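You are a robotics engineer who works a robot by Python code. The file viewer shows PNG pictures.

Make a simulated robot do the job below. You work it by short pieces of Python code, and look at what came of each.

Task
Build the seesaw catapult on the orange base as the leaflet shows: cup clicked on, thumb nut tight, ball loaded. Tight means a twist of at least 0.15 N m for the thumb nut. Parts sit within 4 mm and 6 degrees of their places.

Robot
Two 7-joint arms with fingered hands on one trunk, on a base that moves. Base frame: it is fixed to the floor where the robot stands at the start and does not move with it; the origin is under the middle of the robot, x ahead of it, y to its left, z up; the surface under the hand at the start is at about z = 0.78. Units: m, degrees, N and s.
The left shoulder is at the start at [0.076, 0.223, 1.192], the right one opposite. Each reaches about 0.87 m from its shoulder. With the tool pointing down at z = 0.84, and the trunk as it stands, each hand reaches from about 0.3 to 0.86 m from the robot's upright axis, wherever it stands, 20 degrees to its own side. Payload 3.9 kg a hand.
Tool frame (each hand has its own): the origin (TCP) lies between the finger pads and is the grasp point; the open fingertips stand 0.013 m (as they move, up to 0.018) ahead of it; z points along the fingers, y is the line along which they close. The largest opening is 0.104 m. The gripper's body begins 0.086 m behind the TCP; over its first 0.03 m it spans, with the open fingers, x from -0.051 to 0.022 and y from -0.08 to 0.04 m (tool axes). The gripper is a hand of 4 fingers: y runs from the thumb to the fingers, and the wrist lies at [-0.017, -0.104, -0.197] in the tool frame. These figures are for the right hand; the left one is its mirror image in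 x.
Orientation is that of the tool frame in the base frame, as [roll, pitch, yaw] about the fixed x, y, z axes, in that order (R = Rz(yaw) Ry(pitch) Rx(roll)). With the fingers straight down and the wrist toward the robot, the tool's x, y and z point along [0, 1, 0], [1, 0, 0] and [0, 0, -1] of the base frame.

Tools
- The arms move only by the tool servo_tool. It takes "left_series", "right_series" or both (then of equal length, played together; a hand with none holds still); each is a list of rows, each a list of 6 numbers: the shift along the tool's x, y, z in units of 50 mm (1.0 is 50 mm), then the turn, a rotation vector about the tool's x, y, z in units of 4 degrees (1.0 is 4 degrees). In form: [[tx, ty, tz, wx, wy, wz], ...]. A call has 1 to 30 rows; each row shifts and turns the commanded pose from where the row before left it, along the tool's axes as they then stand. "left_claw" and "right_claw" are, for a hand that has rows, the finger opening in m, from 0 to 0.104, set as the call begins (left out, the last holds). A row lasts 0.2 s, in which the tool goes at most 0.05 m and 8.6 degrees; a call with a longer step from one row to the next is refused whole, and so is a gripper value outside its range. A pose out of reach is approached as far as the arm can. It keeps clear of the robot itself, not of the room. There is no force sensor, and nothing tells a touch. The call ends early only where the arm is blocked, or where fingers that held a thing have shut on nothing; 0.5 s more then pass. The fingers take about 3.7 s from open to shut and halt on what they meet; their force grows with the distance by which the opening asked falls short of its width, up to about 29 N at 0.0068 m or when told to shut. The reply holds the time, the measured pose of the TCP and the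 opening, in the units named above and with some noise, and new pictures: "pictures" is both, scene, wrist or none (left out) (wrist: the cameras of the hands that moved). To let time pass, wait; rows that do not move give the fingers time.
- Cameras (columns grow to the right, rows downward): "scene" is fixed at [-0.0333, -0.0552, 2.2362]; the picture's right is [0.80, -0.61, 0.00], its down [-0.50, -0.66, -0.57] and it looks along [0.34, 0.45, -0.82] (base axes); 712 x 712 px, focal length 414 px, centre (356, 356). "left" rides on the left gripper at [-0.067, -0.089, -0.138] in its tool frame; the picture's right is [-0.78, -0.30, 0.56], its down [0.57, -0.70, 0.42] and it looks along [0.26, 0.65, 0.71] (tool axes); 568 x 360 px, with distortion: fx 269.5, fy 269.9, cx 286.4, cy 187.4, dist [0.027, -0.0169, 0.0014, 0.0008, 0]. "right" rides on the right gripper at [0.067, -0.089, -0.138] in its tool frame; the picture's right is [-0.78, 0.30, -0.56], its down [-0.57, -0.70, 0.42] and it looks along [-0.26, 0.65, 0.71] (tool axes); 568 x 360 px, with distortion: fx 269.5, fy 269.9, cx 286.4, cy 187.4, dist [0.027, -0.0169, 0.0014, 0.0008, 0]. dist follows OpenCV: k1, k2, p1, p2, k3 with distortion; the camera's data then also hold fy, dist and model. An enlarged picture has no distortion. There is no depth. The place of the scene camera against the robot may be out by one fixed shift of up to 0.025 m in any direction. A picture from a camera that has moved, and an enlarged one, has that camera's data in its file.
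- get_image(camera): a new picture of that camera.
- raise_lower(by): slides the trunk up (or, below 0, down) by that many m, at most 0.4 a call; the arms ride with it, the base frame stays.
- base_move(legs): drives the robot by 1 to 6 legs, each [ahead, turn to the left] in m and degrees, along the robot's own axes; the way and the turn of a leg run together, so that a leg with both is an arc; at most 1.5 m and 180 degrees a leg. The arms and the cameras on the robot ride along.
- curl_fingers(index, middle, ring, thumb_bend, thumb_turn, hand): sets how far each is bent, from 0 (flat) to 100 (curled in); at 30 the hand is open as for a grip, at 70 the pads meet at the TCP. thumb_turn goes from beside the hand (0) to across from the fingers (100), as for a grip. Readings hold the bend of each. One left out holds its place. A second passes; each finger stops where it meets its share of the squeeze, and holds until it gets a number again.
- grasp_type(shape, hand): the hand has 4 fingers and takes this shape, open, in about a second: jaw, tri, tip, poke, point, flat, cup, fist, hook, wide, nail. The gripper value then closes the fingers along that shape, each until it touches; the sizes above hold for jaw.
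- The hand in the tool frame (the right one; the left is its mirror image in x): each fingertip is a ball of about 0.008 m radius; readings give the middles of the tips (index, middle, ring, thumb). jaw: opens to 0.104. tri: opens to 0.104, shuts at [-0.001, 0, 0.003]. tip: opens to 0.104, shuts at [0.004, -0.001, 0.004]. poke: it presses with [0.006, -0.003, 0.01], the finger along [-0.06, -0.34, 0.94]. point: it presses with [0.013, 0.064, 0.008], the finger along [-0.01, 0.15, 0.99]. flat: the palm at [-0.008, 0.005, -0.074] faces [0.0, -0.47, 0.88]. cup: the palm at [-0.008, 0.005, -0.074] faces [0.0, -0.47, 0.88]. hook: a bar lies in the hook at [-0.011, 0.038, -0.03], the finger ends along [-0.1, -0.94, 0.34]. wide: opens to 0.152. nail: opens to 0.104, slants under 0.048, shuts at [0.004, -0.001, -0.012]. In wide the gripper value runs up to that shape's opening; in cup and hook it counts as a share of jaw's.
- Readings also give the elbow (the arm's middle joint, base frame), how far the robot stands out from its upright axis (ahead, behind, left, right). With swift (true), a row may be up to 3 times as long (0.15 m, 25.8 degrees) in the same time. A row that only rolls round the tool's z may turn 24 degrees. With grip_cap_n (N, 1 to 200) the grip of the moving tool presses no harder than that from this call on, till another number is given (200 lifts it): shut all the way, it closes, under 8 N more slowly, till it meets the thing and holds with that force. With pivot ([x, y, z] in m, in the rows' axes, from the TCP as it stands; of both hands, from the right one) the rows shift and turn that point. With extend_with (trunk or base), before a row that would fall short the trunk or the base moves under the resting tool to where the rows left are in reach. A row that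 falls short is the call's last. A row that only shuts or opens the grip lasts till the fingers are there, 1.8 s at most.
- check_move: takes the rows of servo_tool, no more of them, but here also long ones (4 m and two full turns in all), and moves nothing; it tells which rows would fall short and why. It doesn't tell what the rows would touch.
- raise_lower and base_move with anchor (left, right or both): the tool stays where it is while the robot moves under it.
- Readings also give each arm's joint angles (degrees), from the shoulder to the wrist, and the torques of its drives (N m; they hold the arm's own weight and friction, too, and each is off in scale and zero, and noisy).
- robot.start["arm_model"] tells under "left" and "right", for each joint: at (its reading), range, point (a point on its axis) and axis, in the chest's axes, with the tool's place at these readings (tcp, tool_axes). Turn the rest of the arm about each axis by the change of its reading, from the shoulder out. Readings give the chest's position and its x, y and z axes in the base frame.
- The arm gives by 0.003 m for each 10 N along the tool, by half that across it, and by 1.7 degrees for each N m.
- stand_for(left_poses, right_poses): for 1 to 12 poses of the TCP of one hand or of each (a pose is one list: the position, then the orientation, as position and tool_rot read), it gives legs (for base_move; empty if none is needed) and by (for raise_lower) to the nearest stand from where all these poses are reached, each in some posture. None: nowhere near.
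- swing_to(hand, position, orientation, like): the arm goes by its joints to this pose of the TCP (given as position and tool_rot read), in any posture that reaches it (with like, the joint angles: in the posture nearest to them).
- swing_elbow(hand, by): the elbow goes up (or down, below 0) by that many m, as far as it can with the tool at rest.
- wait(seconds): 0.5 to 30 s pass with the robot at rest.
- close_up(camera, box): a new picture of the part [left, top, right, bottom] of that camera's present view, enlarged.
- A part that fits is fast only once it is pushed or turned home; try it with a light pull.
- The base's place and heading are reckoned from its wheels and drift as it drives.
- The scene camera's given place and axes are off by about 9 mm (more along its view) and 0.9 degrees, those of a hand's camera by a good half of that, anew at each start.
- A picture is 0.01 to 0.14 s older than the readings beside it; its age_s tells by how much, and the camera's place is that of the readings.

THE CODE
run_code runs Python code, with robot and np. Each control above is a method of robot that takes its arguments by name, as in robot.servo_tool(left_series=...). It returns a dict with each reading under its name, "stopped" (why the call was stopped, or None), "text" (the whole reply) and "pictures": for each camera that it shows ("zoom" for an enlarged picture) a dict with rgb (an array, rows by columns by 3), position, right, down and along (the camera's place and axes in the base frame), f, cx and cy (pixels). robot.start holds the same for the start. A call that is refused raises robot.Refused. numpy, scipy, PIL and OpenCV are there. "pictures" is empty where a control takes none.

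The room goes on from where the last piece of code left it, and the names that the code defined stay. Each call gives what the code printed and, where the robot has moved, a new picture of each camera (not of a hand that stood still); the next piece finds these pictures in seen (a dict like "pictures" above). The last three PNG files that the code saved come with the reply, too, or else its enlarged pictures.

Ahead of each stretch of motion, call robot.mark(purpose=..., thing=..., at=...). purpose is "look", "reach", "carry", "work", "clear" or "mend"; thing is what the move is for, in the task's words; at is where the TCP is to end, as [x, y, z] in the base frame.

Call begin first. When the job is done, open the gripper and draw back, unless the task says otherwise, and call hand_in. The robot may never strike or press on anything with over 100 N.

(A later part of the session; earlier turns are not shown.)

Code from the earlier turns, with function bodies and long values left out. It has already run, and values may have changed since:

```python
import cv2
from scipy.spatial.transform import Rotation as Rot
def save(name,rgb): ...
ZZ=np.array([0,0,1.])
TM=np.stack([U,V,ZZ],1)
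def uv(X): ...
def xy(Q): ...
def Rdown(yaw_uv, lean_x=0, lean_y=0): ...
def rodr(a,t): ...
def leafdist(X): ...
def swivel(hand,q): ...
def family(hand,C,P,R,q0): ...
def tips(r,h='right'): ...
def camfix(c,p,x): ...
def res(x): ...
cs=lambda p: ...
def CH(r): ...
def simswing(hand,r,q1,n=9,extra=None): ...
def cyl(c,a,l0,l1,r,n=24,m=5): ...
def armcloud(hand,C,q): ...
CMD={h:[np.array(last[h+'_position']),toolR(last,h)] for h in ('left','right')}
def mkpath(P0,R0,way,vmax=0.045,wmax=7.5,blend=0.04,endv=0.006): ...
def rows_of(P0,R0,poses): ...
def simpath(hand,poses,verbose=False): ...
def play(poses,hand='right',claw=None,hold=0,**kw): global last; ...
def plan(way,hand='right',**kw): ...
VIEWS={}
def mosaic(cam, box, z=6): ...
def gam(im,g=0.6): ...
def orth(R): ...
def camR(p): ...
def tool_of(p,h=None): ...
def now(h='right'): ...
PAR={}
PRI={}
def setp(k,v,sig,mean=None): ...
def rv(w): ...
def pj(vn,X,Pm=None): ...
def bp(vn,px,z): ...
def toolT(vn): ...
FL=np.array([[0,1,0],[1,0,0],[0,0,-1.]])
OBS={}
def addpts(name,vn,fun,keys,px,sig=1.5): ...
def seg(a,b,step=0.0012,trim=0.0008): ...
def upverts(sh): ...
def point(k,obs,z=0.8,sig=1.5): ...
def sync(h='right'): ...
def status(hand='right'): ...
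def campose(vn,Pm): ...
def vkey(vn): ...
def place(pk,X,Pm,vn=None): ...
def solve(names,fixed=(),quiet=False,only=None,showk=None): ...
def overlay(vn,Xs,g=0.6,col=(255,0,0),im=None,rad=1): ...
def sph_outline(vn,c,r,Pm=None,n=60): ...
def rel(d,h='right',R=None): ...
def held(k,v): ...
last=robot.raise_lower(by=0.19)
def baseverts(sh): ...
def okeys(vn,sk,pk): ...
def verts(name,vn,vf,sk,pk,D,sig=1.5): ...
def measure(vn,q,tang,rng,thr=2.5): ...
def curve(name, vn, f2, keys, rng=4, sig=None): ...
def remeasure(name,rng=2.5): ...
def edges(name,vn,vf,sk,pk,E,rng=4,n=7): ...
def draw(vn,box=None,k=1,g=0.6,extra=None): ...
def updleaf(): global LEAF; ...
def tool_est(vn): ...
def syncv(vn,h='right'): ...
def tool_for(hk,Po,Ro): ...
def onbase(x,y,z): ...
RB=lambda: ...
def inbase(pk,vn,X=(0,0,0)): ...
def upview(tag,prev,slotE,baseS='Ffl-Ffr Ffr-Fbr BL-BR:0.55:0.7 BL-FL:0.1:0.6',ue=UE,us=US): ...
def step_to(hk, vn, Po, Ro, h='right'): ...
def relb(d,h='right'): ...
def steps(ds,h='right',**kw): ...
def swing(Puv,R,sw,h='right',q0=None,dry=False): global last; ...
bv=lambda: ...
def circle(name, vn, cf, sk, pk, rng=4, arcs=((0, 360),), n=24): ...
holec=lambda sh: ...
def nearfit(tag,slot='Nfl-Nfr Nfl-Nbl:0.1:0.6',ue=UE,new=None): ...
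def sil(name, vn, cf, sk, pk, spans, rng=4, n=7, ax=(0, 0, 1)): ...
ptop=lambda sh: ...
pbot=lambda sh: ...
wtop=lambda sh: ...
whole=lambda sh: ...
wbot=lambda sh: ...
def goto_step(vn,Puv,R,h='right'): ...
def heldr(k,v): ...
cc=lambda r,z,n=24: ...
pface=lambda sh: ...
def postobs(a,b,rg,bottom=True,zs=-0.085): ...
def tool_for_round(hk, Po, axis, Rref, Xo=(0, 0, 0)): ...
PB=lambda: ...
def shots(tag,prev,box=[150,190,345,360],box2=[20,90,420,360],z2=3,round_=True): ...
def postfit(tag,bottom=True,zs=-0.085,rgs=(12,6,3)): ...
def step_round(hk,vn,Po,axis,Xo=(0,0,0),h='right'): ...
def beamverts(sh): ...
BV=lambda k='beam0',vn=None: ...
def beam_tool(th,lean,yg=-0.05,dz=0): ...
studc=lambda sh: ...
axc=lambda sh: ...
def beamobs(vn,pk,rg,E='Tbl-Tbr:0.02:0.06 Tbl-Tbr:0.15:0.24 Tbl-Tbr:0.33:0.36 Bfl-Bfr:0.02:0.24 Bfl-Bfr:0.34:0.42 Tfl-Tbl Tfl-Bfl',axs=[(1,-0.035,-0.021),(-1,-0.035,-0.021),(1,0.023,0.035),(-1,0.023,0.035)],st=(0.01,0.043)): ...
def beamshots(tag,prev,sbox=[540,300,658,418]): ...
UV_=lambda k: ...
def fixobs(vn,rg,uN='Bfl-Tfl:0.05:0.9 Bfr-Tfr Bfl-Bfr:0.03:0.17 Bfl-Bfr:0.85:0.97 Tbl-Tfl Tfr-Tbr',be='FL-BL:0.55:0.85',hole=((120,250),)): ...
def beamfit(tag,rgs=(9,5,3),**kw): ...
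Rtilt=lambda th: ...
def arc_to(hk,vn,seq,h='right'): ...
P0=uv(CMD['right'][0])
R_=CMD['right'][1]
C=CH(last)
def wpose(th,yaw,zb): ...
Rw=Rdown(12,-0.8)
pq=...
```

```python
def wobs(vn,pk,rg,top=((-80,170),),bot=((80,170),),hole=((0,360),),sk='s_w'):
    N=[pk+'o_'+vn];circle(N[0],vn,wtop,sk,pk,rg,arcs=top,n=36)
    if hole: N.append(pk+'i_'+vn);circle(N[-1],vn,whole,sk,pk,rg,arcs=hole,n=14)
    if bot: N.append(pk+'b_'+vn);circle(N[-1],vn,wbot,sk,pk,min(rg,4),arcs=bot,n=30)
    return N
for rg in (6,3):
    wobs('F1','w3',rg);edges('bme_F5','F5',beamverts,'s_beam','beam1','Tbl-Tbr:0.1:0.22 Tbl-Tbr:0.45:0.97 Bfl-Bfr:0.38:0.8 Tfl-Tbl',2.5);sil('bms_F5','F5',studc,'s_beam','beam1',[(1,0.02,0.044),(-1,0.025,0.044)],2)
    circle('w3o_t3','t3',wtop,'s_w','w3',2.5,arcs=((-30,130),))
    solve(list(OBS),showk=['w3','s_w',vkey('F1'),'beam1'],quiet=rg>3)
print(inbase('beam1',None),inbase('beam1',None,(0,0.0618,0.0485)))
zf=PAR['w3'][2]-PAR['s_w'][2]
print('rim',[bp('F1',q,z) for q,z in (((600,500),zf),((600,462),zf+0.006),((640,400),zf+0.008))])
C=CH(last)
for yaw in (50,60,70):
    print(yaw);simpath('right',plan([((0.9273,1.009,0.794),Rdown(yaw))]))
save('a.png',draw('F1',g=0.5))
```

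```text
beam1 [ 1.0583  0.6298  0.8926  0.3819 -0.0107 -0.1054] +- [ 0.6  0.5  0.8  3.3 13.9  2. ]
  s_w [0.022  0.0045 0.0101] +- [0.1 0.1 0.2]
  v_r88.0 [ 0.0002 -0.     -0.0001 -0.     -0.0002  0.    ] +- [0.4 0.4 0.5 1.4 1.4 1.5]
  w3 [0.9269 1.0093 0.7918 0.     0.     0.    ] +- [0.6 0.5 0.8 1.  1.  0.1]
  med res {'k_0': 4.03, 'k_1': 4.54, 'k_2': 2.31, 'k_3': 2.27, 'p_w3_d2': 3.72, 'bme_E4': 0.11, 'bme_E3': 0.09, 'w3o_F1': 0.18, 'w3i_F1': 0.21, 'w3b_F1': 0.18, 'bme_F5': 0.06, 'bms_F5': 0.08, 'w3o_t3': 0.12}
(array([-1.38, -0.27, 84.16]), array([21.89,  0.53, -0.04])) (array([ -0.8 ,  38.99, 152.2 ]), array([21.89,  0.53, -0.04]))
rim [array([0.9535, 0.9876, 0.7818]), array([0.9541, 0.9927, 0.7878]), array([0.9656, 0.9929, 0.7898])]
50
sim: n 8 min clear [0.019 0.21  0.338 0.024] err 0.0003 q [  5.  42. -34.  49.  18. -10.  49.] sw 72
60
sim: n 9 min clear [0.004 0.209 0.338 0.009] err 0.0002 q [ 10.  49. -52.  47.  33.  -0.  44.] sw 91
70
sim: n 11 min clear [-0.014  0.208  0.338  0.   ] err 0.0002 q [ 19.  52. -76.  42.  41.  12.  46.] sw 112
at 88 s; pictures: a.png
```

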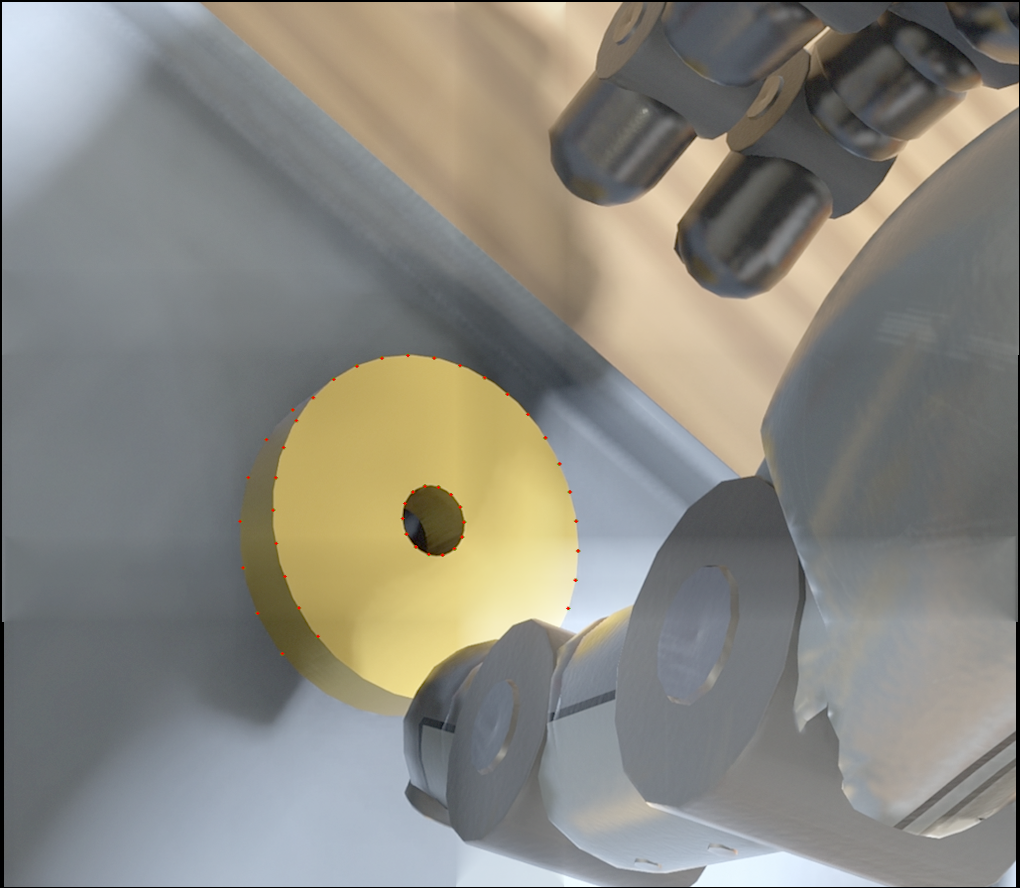

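```python
def rectify(vn,c,ex,ey,w,h,res=0.0002,g=0.6):
    xs=np.arange(-w/2,w/2,res);ys=np.arange(h/2,-h/2,-res);G=np.array(c)+xs[None,:,None]*np.array(ex)+ys[:,None,None]*np.array(ey)
    q=pj(vn,G.reshape(-1,3)).reshape(len(ys),len(xs),2).astype(np.float32);return gam(cv2.remap(VIEWS[vn]['rgb'],q[...,0],q[...,1],cv2.INTER_CUBIC),g)
a_=0.048;eu=np.array([np.cos(a_),np.sin(a_),0]);ev=np.array([-np.sin(a_),np.cos(a_),0]);c0=np.r_[PAR['w3'][:2],zf]
ims=[]
for vn,dv in (('F1',-0.015),('k1',-0.03),('r2',0.02),('t3',0.03),('y1',0.1),('z1',0.17),('d2',0.17)):
    im=rectify(vn,c0+eu*0.04+ev*dv,eu,ev,0.06,0.008,0.00007);o=campose(vn,PAR)[0]-c0-eu*0.04
    print(vn,'slope du/dz %.3f'%(-(o@eu)/o[2]))
    for k in range(0,60,5): cv2.line(im,(int(k/0.07),0),(int(k/0.07),12),(255,0,0),1);cv2.putText(im,str(k+10),(int(k/0.07)+2,12),0,0.4,(255,0,0))
    ims.append(im)
save('a.png',np.vstack(ims))
```

```text
F1 slope du/dz 0.752
k1 slope du/dz 0.313
r2 slope du/dz 0.634
t3 slope du/dz 0.701
y1 slope du/dz 1.169
z1 slope du/dz 1.439
d2 slope du/dz 0.323
at 88 s; pictures: a.png
```

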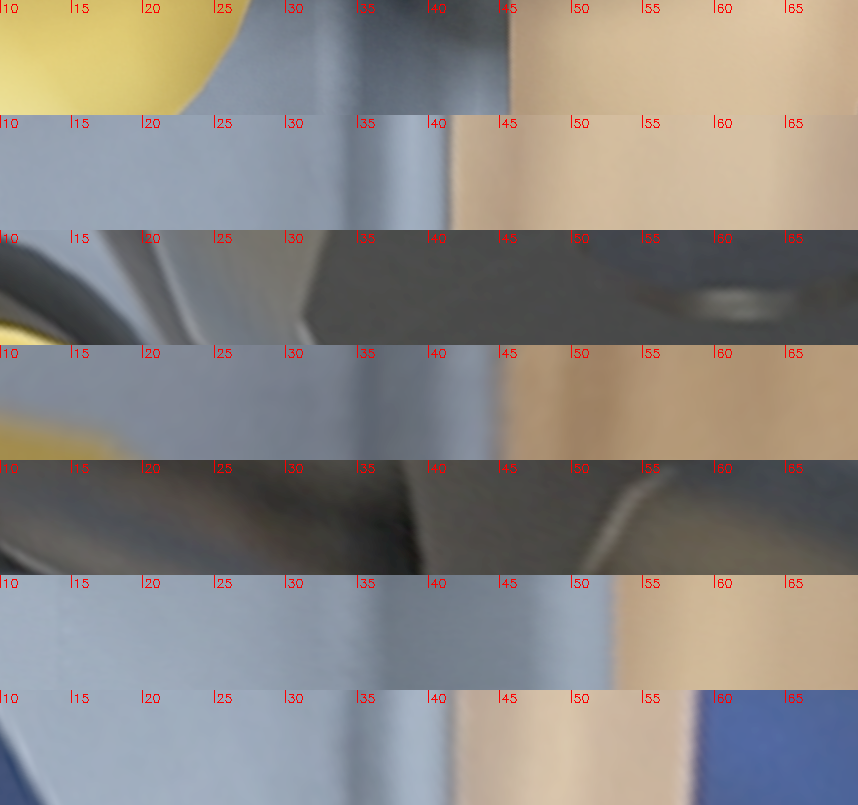

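```python
Rw=Rdown(3,-0.8);W=PAR['w3'][:3].copy();off=uv(CMD['right'][0])-tool_est('F1')[0];print(off)
P1=W+eu*-0.0078+ev*0.0005+[0,0,0.009]+off
play(plan([(P1+[0,0,0.012],Rw),(P1,Rw)],vmax=0.015,blend=0.008,endv=0.004));status()
def quickw(tag,pk,box=[200,170,340,310],**kw):
    VIEWS[tag]=mosaic('right',box)
    for rg in (12,4): solve(wobs(tag,pk,rg,**kw),only=[vkey(tag)],quiet=rg>4)
    print('tcp-obj',np.round(1000*(tool_est(tag)[0]-PAR[pk][:3]),1));save('a.png',draw(tag,g=0.7))
quickw('G1','w3',top=((40,200),))
```

```text
[-0.0009 -0.0007  0.0016]
t 89.2 stop None uv [0.9201 1.0092 0.8046] dev mm [1.9 0.5 2.2] deg [0.17 0.3  0.1 ] open 0.0535
  q [  4.7  23.5  -8.   49.9 -18.4 -43.4  89.9] sw 33 chest z 1.4418 clear [0.092 0.224 0.317] 0.097 tq [8.75, 8.13, 2.2, 6.24, -0.93, 0.09, 0.2]
  tips [[0.0101, 0.0364, 0.0042], [-0.0111, 0.0348, 0.0038], [-0.0304, -0.0068, -0.0536], [0.0005, -0.0359, 0.0031]]
  v_r89.2 [ 0.0002  0.     -0.0008  0.0002  0.0005  0.0001] +- [0.3 0.3 0.4 1.4 1.4 1.5]
  med res {'w3o_G1': 0.33, 'w3i_G1': 0.28, 'w3b_G1': 0.23}
tcp-obj [-6.6 -0.1 12. ]
at 89 s; pictures: scene, right, a.png
```

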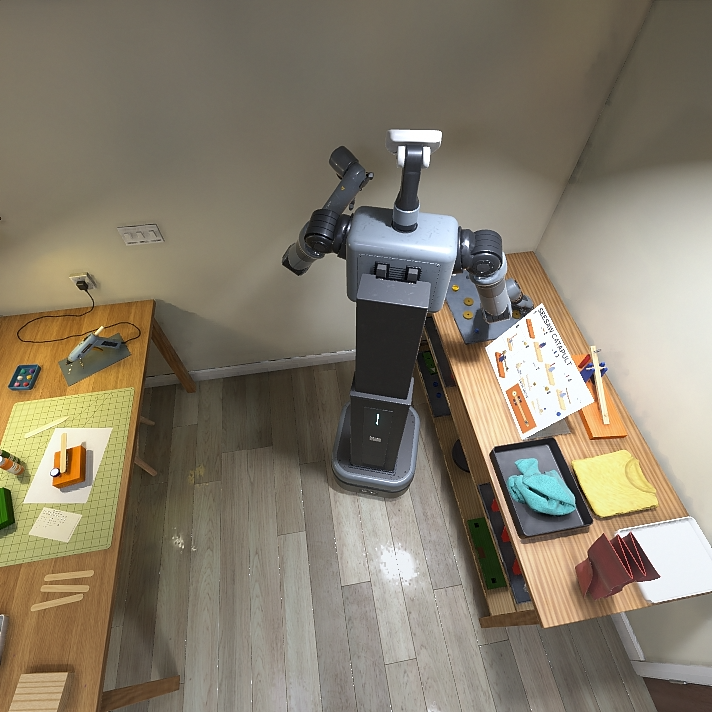

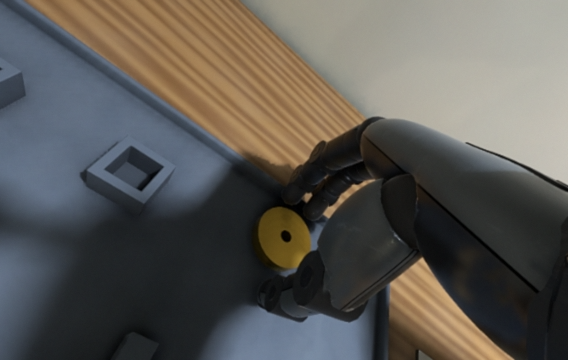

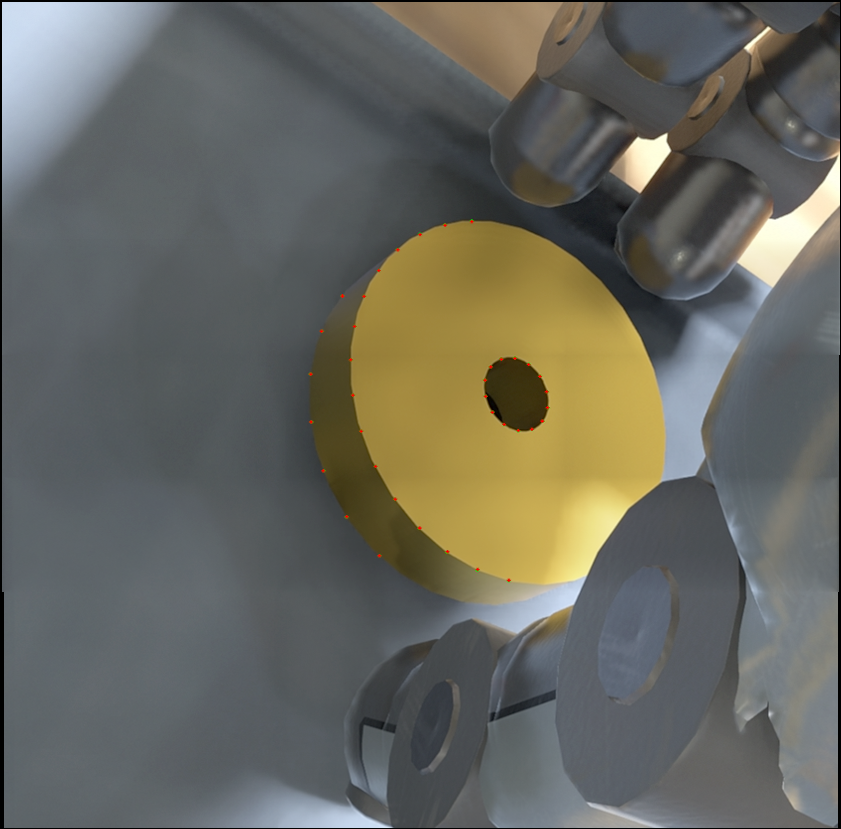

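```python
def stepsu(ds,h='right',**kw):
    P0=uv(CMD[h][0]);return play([(xy(P0+np.array(d)/1000),CMD[h][1]) for d in ds],hand=h,**kw)
robot.mark(purpose='work',thing='first weight',at=list(xy(uv(CMD['right'][0])+[-0.017,0,-0.004])))
stepsu([(-1,0,-2),(-1.3,0,-3.5),(-4,0,-3.8),(-8,-0.3,-3.8),(-12.5,-0.5,-3.8),(-17,-0.8,-3.8)]);status()
def heldw(tag,v,box=[200,170,340,310],rgs=(30,12,4),sk='s_w',**kw):
    VIEWS[tag]=mosaic('right',box);heldr('h_'+tag,v)
    for rg in rgs:
        PRI['h_'+tag][1][:]=[.02,.02,.001,.003,.003,1e-4] if rg>15 else [.02]*3+[.2,.2,1e-4]
        solve(wobs(tag,'h_'+tag,rg,sk=sk,**dict(kw,**(dict(bot=None) if rg>15 else {}))),only=['h_'+tag],quiet=rg>4)
    print('obj',place('h_'+tag,[0,0,0],PAR,tag));save('a.png',draw(tag,g=0.7))
heldw('H1',[0.009,0,-0.0085,0,0,0],top=((40,200),))
```

```text
t 91.4 stop None uv [0.9012 1.0079 0.7997] dev mm [-0.   0.   1.1] deg [0.19 0.37 0.06] open 0.056
  q [  2.6  22.   -8.2  52.7 -20.7 -44.7  91.4] sw 32 chest z 1.4418 clear [0.093 0.243 0.318] 0.099 tq [7.96, 6.58, 1.87, 5.82, -0.94, 0.0, 0.17]
  tips [[0.0101, 0.0364, 0.0042], [-0.0111, 0.0357, 0.0048], [-0.0304, -0.0068, -0.0536], [-0.0007, -0.0364, 0.0033]]
  h_H1 [ 0.0098 -0.0018 -0.0077 -0.0083  0.0074 -0.    ] +- [0.3 0.2 0.5 8.  8.8 0.1]
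  med res {'h_H1o_H1': 0.1, 'h_H1i_H1': 0.32, 'h_H1b_H1': 0.25}
obj [[0.9111 1.0067 0.7921]]
at 91 s; pictures: scene, right, a.png
```

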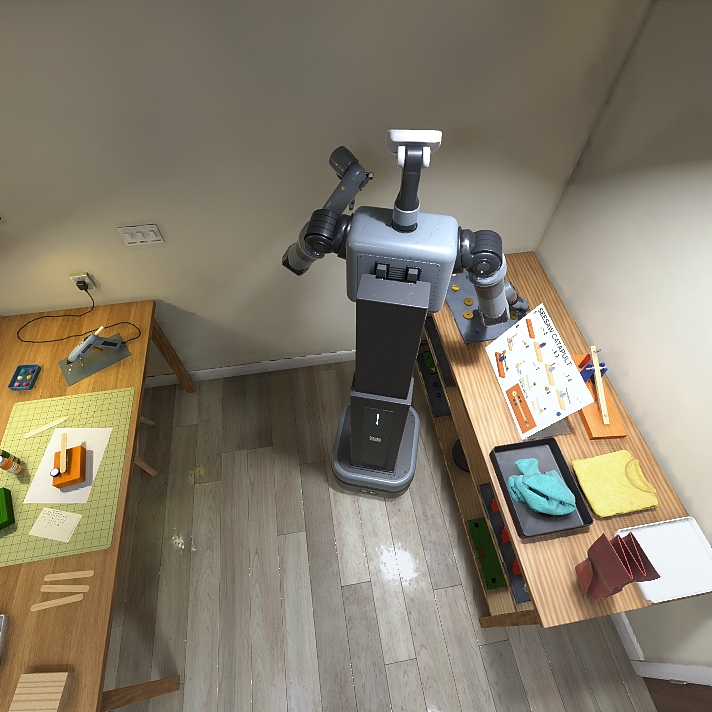

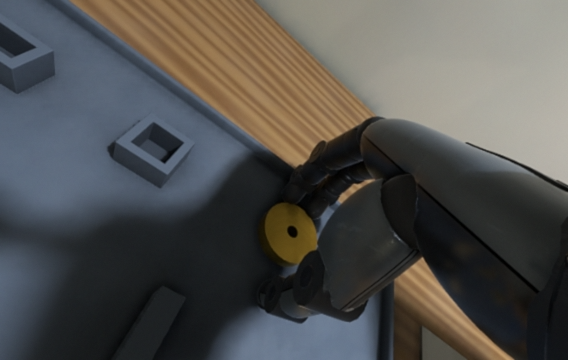

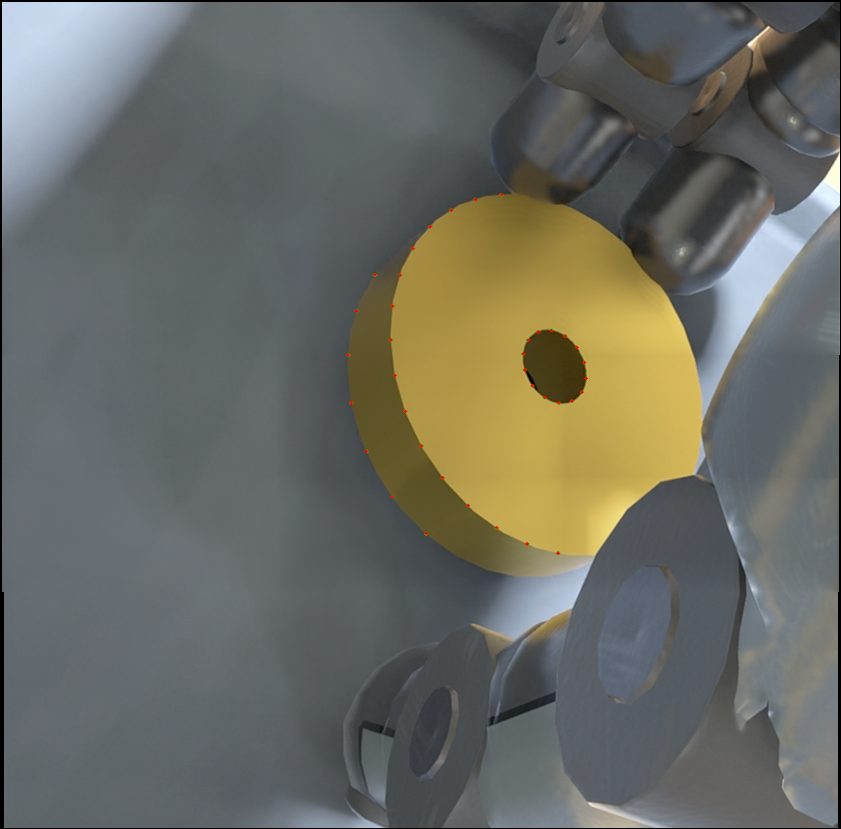

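```python
robot.mark(purpose='reach',thing='first weight',at=list(xy([0.911,1.007,0.7935])))
stepsu([(4,-0.3,-0.5),(8,-0.6,-3),(9,-0.7,-5.5),(9,-0.7,-6.8)]);status()
heldw('I1',[0.001,-0.001,-0.0015,0,0,0],top=((40,170),))
play([],claw=0.0,hold=1,grip_cap_n=15);status()
heldw('J1',PAR['h_I1'],top=((50,150),),bot=((80,150),))
```

```text
t 92.6 stop None uv [0.9104 1.0083 0.7961] dev mm [0.1 1.  4.3] deg [ 0.48  0.41 -0.01] open 0.0564
  q [  4.6  22.5  -8.1  48.9 -19.8 -42.6  91.2] sw 32 chest z 1.4416 clear [0.092 0.234 0.318] 0.097 tq [6.02, 6.22, 1.23, 4.05, -0.23, -0.01, 0.05]
  tips [[0.0101, 0.0349, 0.0036], [-0.0111, 0.0357, 0.0048], [-0.0304, -0.0068, -0.0536], [-0.0002, -0.0383, 0.0029]]
  h_I1 [ 0.0006 -0.002  -0.0047 -0.0073  0.0025 -0.    ] +- [0.3 0.2 0.5 8.6 9.5 0.1]
  med res {'h_I1o_I1': 0.1, 'h_I1i_I1': 0.25, 'h_I1b_I1': 0.34}
obj [[0.9111 1.0063 0.7915]]
t 94.3 stop None uv [0.909  1.008  0.7957] dev mm [-1.2  0.8  3.9] deg [ 0.67  0.48 -0.07] open 0.0369
  q [  4.5  22.5  -8.1  49.1 -19.5 -42.6  90.9] sw 32 chest z 1.4415 clear [0.092 0.235 0.318] 0.097 tq [6.65, 6.72, 1.66, 3.93, -0.46, -0.13, 0.01]
  tips [[0.0086, 0.0207, 0.0024], [-0.0117, 0.021, 0.0027], [-0.0305, -0.0071, -0.059], [0.0, -0.0321, 0.0017]]
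  h_J1 [-0.0034 -0.0014 -0.0043 -0.0071  0.0039 -0.    ] +- [ 0.3  0.2  0.5 10.  13.1  0.1]
  med res {'h_J1o_J1': 0.09, 'h_J1i_J1': 0.26, 'h_J1b_J1': 0.21}
obj [[0.9057 1.0064 0.7914]]
at 94 s; pictures: scene, right, a.png
```

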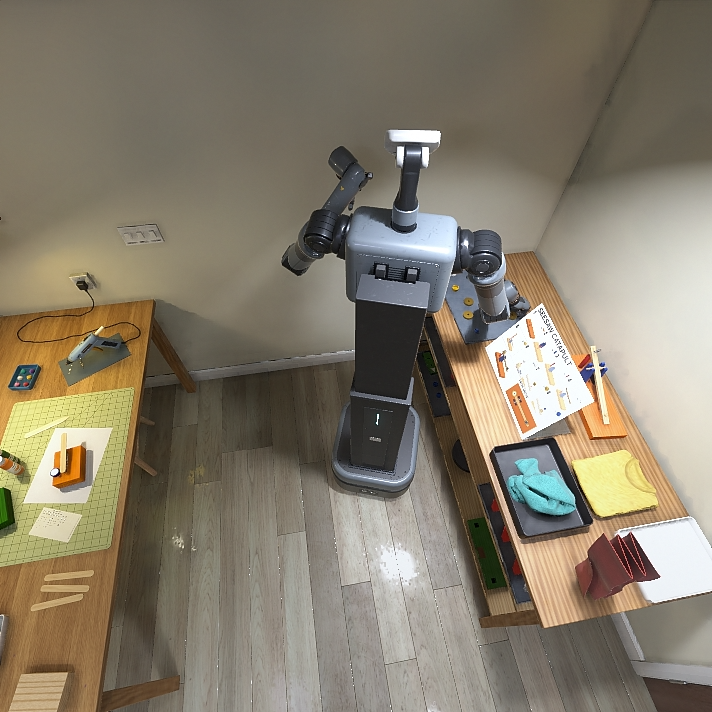

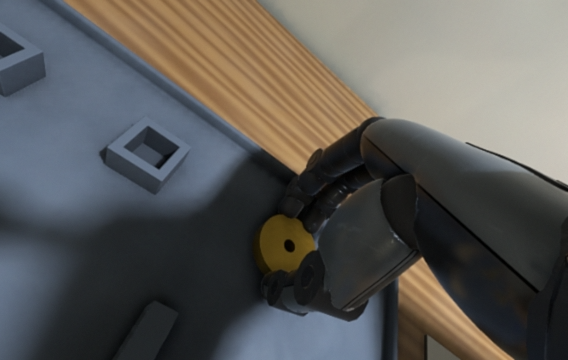

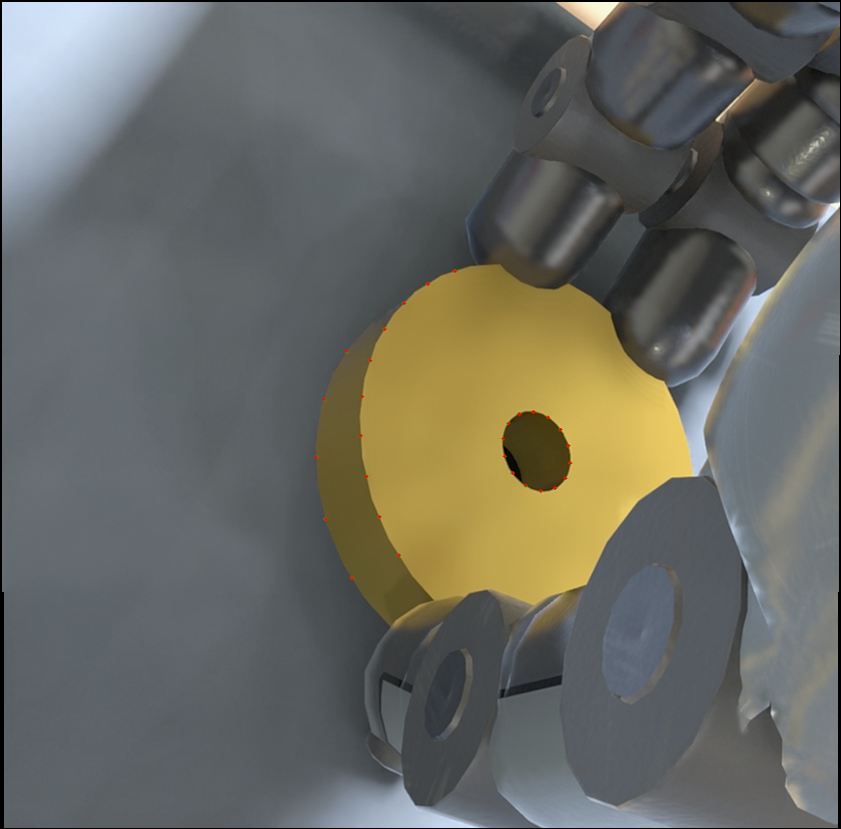

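```python
robot.mark(purpose='carry',thing='first weight',at=list(xy(wpose(21.9,20,0.006)[0])))
stepsu([(0,0,3),(0,0,7),(0,0,13),(0,0,21)]);status()
heldw('L1',PAR['h_J1'],top=((50,150),),bot=((80,150),))
VIEWS['L3']=mosaic('scene',[460,250,578,368]);save('b.png',draw('L3',[240,250,480,450],3.5))
```

```text
t 95.6 stop None uv [0.909  1.0072 0.8133] dev mm [-1.3 -0.1  0.4] deg [0.23 0.27 0.03] open 0.0337
  q [  1.5  23.9  -8.8  56.5 -17.6 -47.   89.6] sw 35 chest z 1.4423 clear [0.092 0.235 0.319] 0.098 tq [9.38, 7.75, 2.89, 6.52, -1.12, 0.21, 0.18]
  tips [[0.0087, 0.022, 0.0034], [-0.0117, 0.021, 0.0027], [-0.0313, -0.004, -0.0648], [0.0004, -0.0318, 0.0033]]
  h_L1 [-0.0032 -0.0013 -0.0052 -0.0063  0.0134 -0.    ] +- [ 0.3  0.2  0.5 10.  13.1  0.1]
  med res {'h_L1o_L1': 0.07, 'h_L1i_L1': 0.39, 'h_L1b_L1': 0.2}
obj [[0.9059 1.0057 0.808 ]]
at 96 s; pictures: scene, right, a.png, b.png
```

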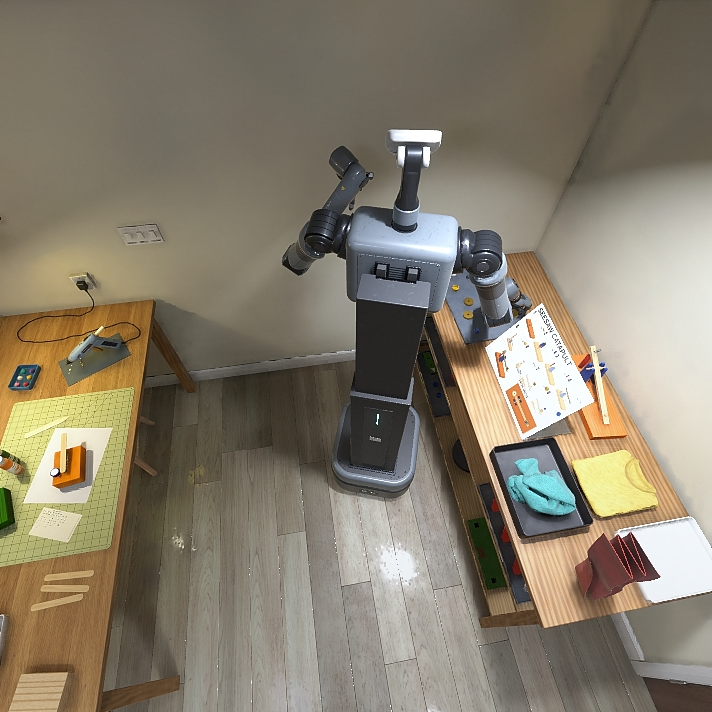

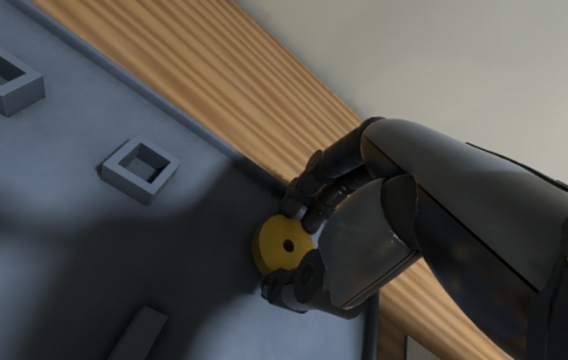

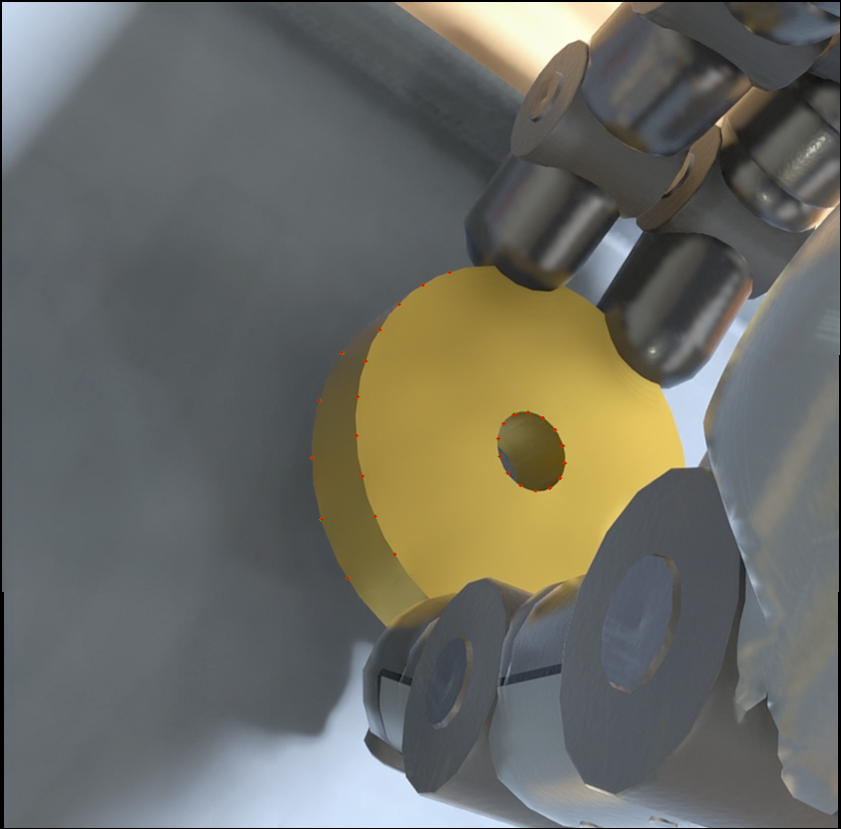

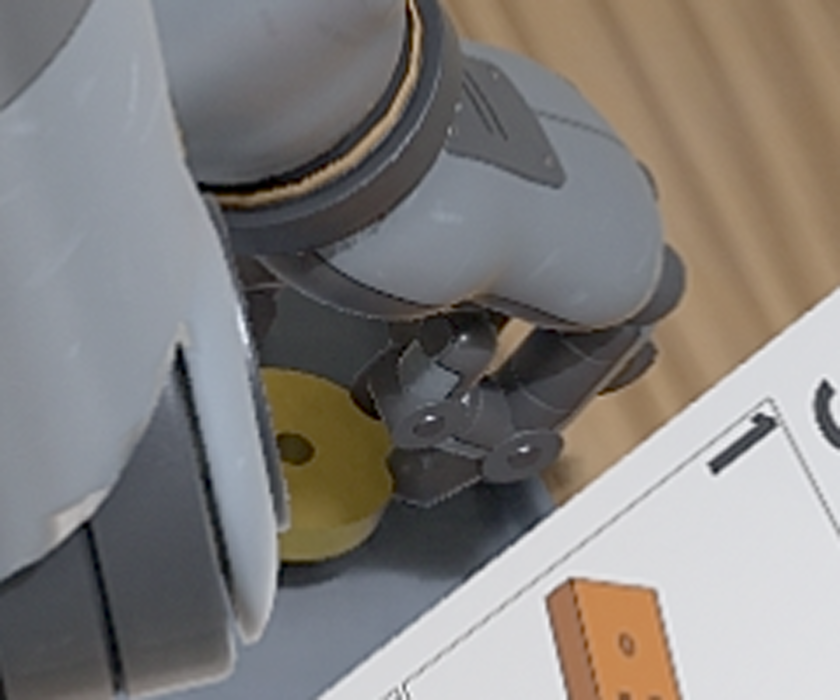

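```python
play(plan([rel((0.02,0,0.04),R=Rdown(6,-0.8))],vmax=0.02,endv=0.015));status()
heldw('N1',PAR['h_L1'],top=((50,150),),bot=((80,150),),rgs=(12,4))
```

```text
t 96.7 stop None uv [0.9283 1.0063 0.8542] dev mm [-1.9 -0.9  1.4] deg [ 0.23 -0.12 -0.17] open 0.0328
  q [ -1.1  27.5  -6.5  65.6 -11.4 -50.3  80.6] sw 38 chest z 1.4423 clear [0.088 0.214 0.324] 0.091 tq [9.58, 8.41, 3.37, 6.7, -1.31, 0.34, 0.25]
  tips [[0.0087, 0.022, 0.0034], [-0.0117, 0.021, 0.0027], [-0.0313, -0.004, -0.0648], [0.0004, -0.0318, 0.0033]]
  h_N1 [-0.003  -0.0013 -0.0054 -0.0136  0.0076 -0.    ] +- [ 0.3  0.2  0.5 10.1 13.6  0.1]
  med res {'h_N1o_N1': 0.17, 'h_N1i_N1': 0.57, 'h_N1b_N1': 0.22}
obj [[0.9255 1.0047 0.8488]]
at 97 s; pictures: scene, right, a.png
```

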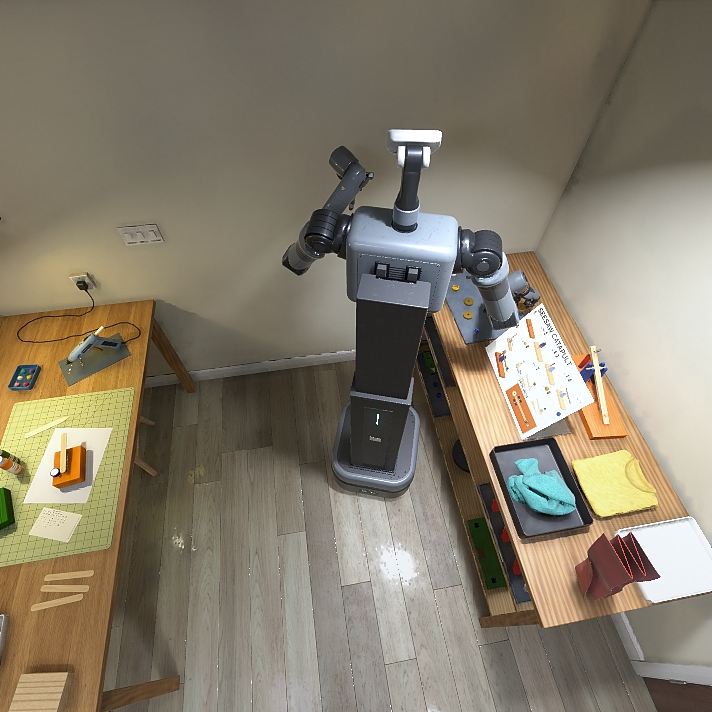

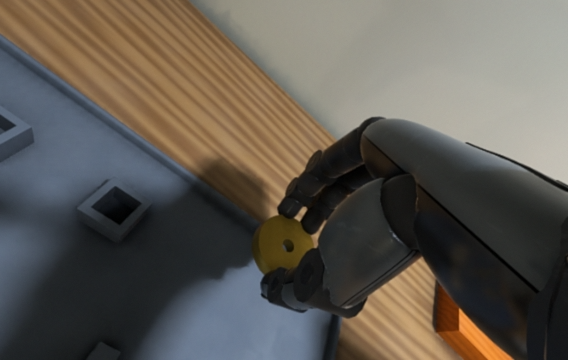

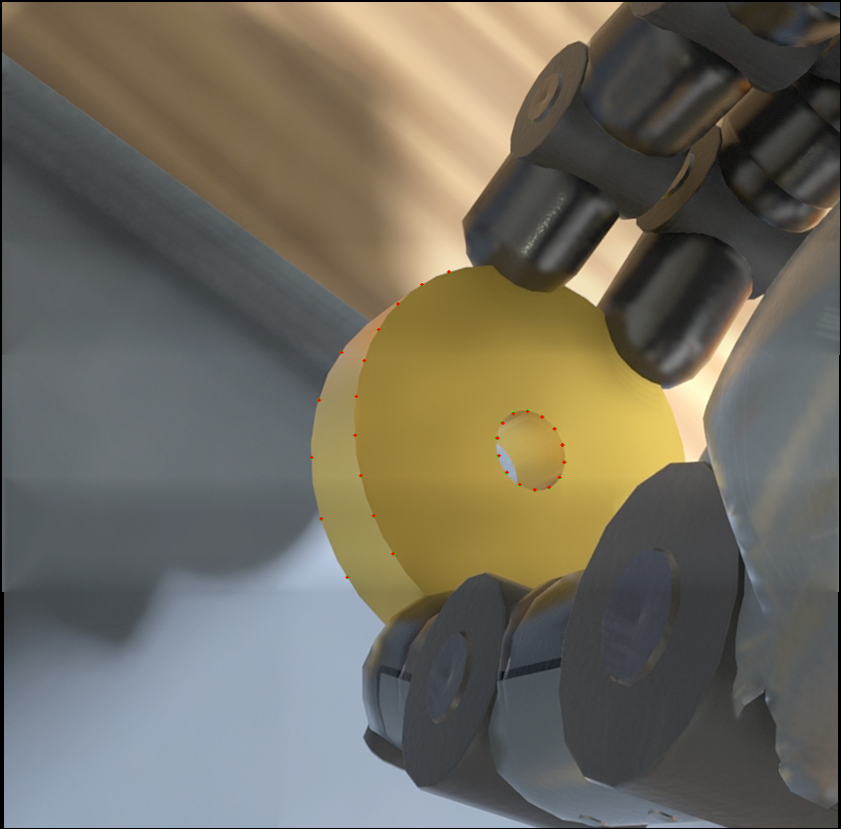

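```python
last=robot.wait(seconds=1.0);status()
heldw('O1',PAR['h_N1'],top=((50,150),),bot=((80,150),),rgs=(12,4))
a1=VIEWS['N1']['rgb'].astype(int);a2=VIEWS['O1']['rgb'].astype(int);save('b.png',np.clip(128+(a2-a1)*3,0,255))
```

```text
t 97.7 stop None uv [0.9302 1.0068 0.854 ] dev mm [-0.1 -0.4  1.1] deg [ 0.3   0.   -0.22] open 0.0328
  q [ -1.   27.5  -6.5  65.4 -11.4 -50.2  80.7] sw 38 chest z 1.4423 clear [0.088 0.213 0.324] 0.091 tq [9.08, 9.03, 3.68, 6.88, -1.22, 0.24, 0.2]
  tips [[0.0087, 0.022, 0.0034], [-0.0117, 0.021, 0.0027], [-0.0313, -0.004, -0.0648], [0.0004, -0.0318, 0.0033]]
  h_O1 [-0.003  -0.0013 -0.0054 -0.0137  0.0074 -0.    ] +- [ 0.3  0.2  0.5 10.1 13.6  0.1]
  med res {'h_O1o_O1': 0.15, 'h_O1i_O1': 0.61, 'h_O1b_O1': 0.22}
obj [[0.9273 1.0053 0.8486]]
at 98 s; pictures: scene, a.png, b.png
```

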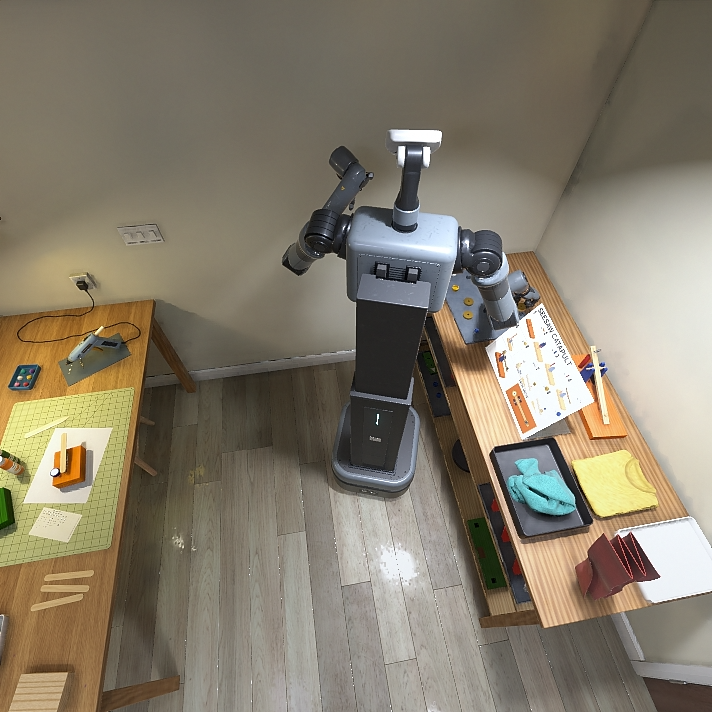

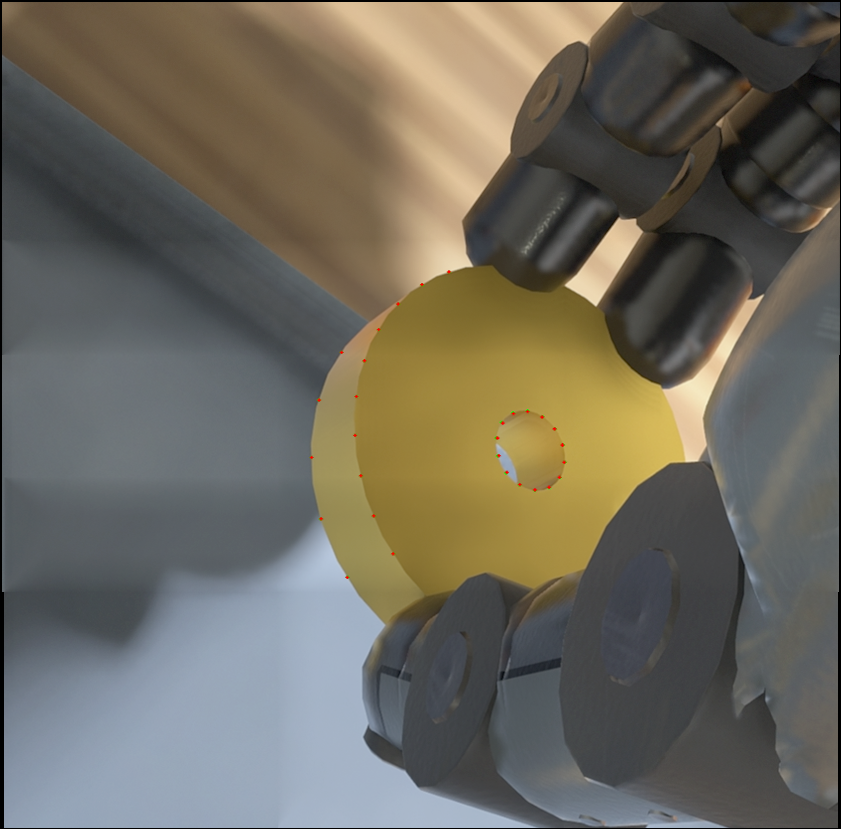

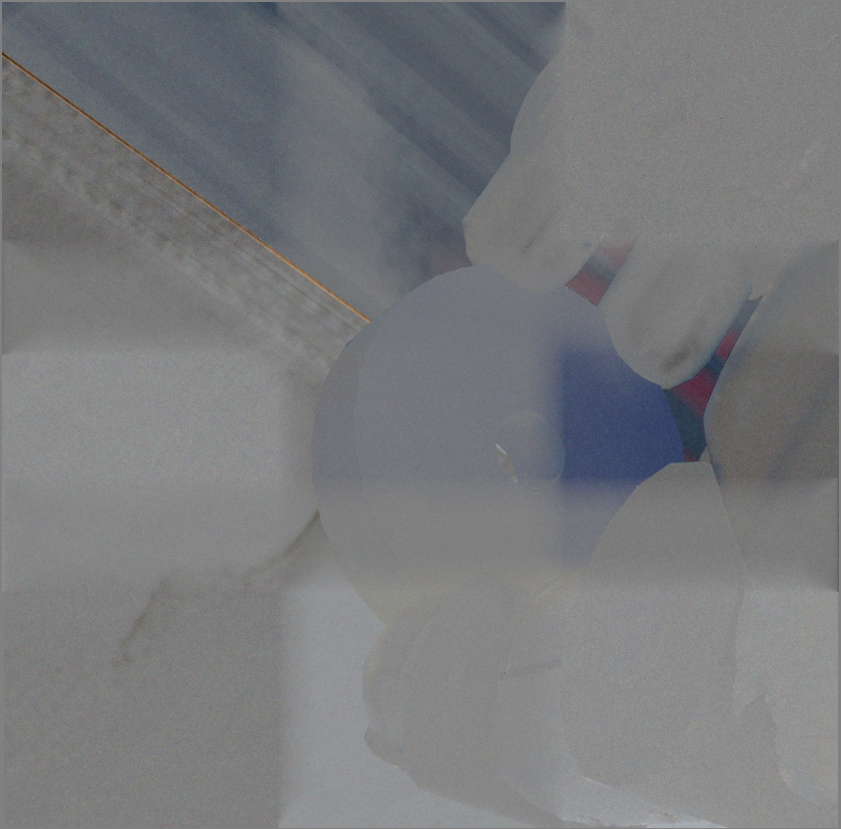

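```python
def studpt(bk,z): return place(bk,[0,PAR['s_beam'][4],z],PAR)[0]
def axis_of(bk): return rv(PAR[bk][3:])[:,2]
WB=(0,0,-0.010);ZS=0.0485
tgt=tool_for_round('h_O1',studpt('beam1',ZS+0.010),axis_of('beam1'),wpose(21.9,18,0)[1],WB)
pp=plan([((1.01,0.93,0.99),Rdown(12,0,5)),(tgt[0]+[0,0.09,0.035],wpose(17,18,0)[1]),(tgt[0]+axis_of('beam1')*0.022,tgt[1]),tgt],blend=0.025,vmax=0.04);simpath('right',pp)
print(robot.check_move(right_series=rows_of(*CMD['right'],pp))['text'])
play(pp);status()
shots('P','h_O1',box=[170,180,350,340])
WC=lambda hk,vn:place(hk,np.vstack([cc(.022,0),cc(.0045,0,12),cc(.022,-.01)]),PAR,vn)
ex=np.vstack([BV('beam1'),WC('h_P1','P1')])
save('a.png',draw('P1',g=0.8,extra=ex));save('b.png',draw('P3',[200,150,520,450],2.8,extra=ex));save('c.png',draw('P2',extra=bv()[:4]))
```

```text
sim: n 15 min clear [0.049 0.079 0.333 0.056] err 0.0002 q [-41.  49.  33.  67. 108. -28. -24.] sw 88
every row is in reach
right fingertips at the last pose, as now bent (base frame): [[1.275, 0.082, 0.988], [1.271, 0.064, 0.982], [1.23, 0.029, 1.034], [1.222, 0.085, 0.978]]
t 101.2 stop None uv [1.0647 0.6612 0.9836] dev mm [-0.   0.1 -1.5] deg [ 0.11  0.15 -0.07] open 0.0331
  q [-39.4  47.7  34.9  66.7 104.3 -30.1 -23. ] sw 84 chest z 1.4396 clear [0.086 0.078 0.719] 0.087 tq [-3.18, 14.4, 7.46, 3.77, -0.24, 0.77, 0.23]
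  tips [[0.0087, 0.022, 0.0034], [-0.0117, 0.021, 0.0027], [-0.0313, -0.004, -0.0648], [-0.0007, -0.0317, 0.0032]]
at 101 s; pictures: scene, right, a.png, b.png, c.png
```

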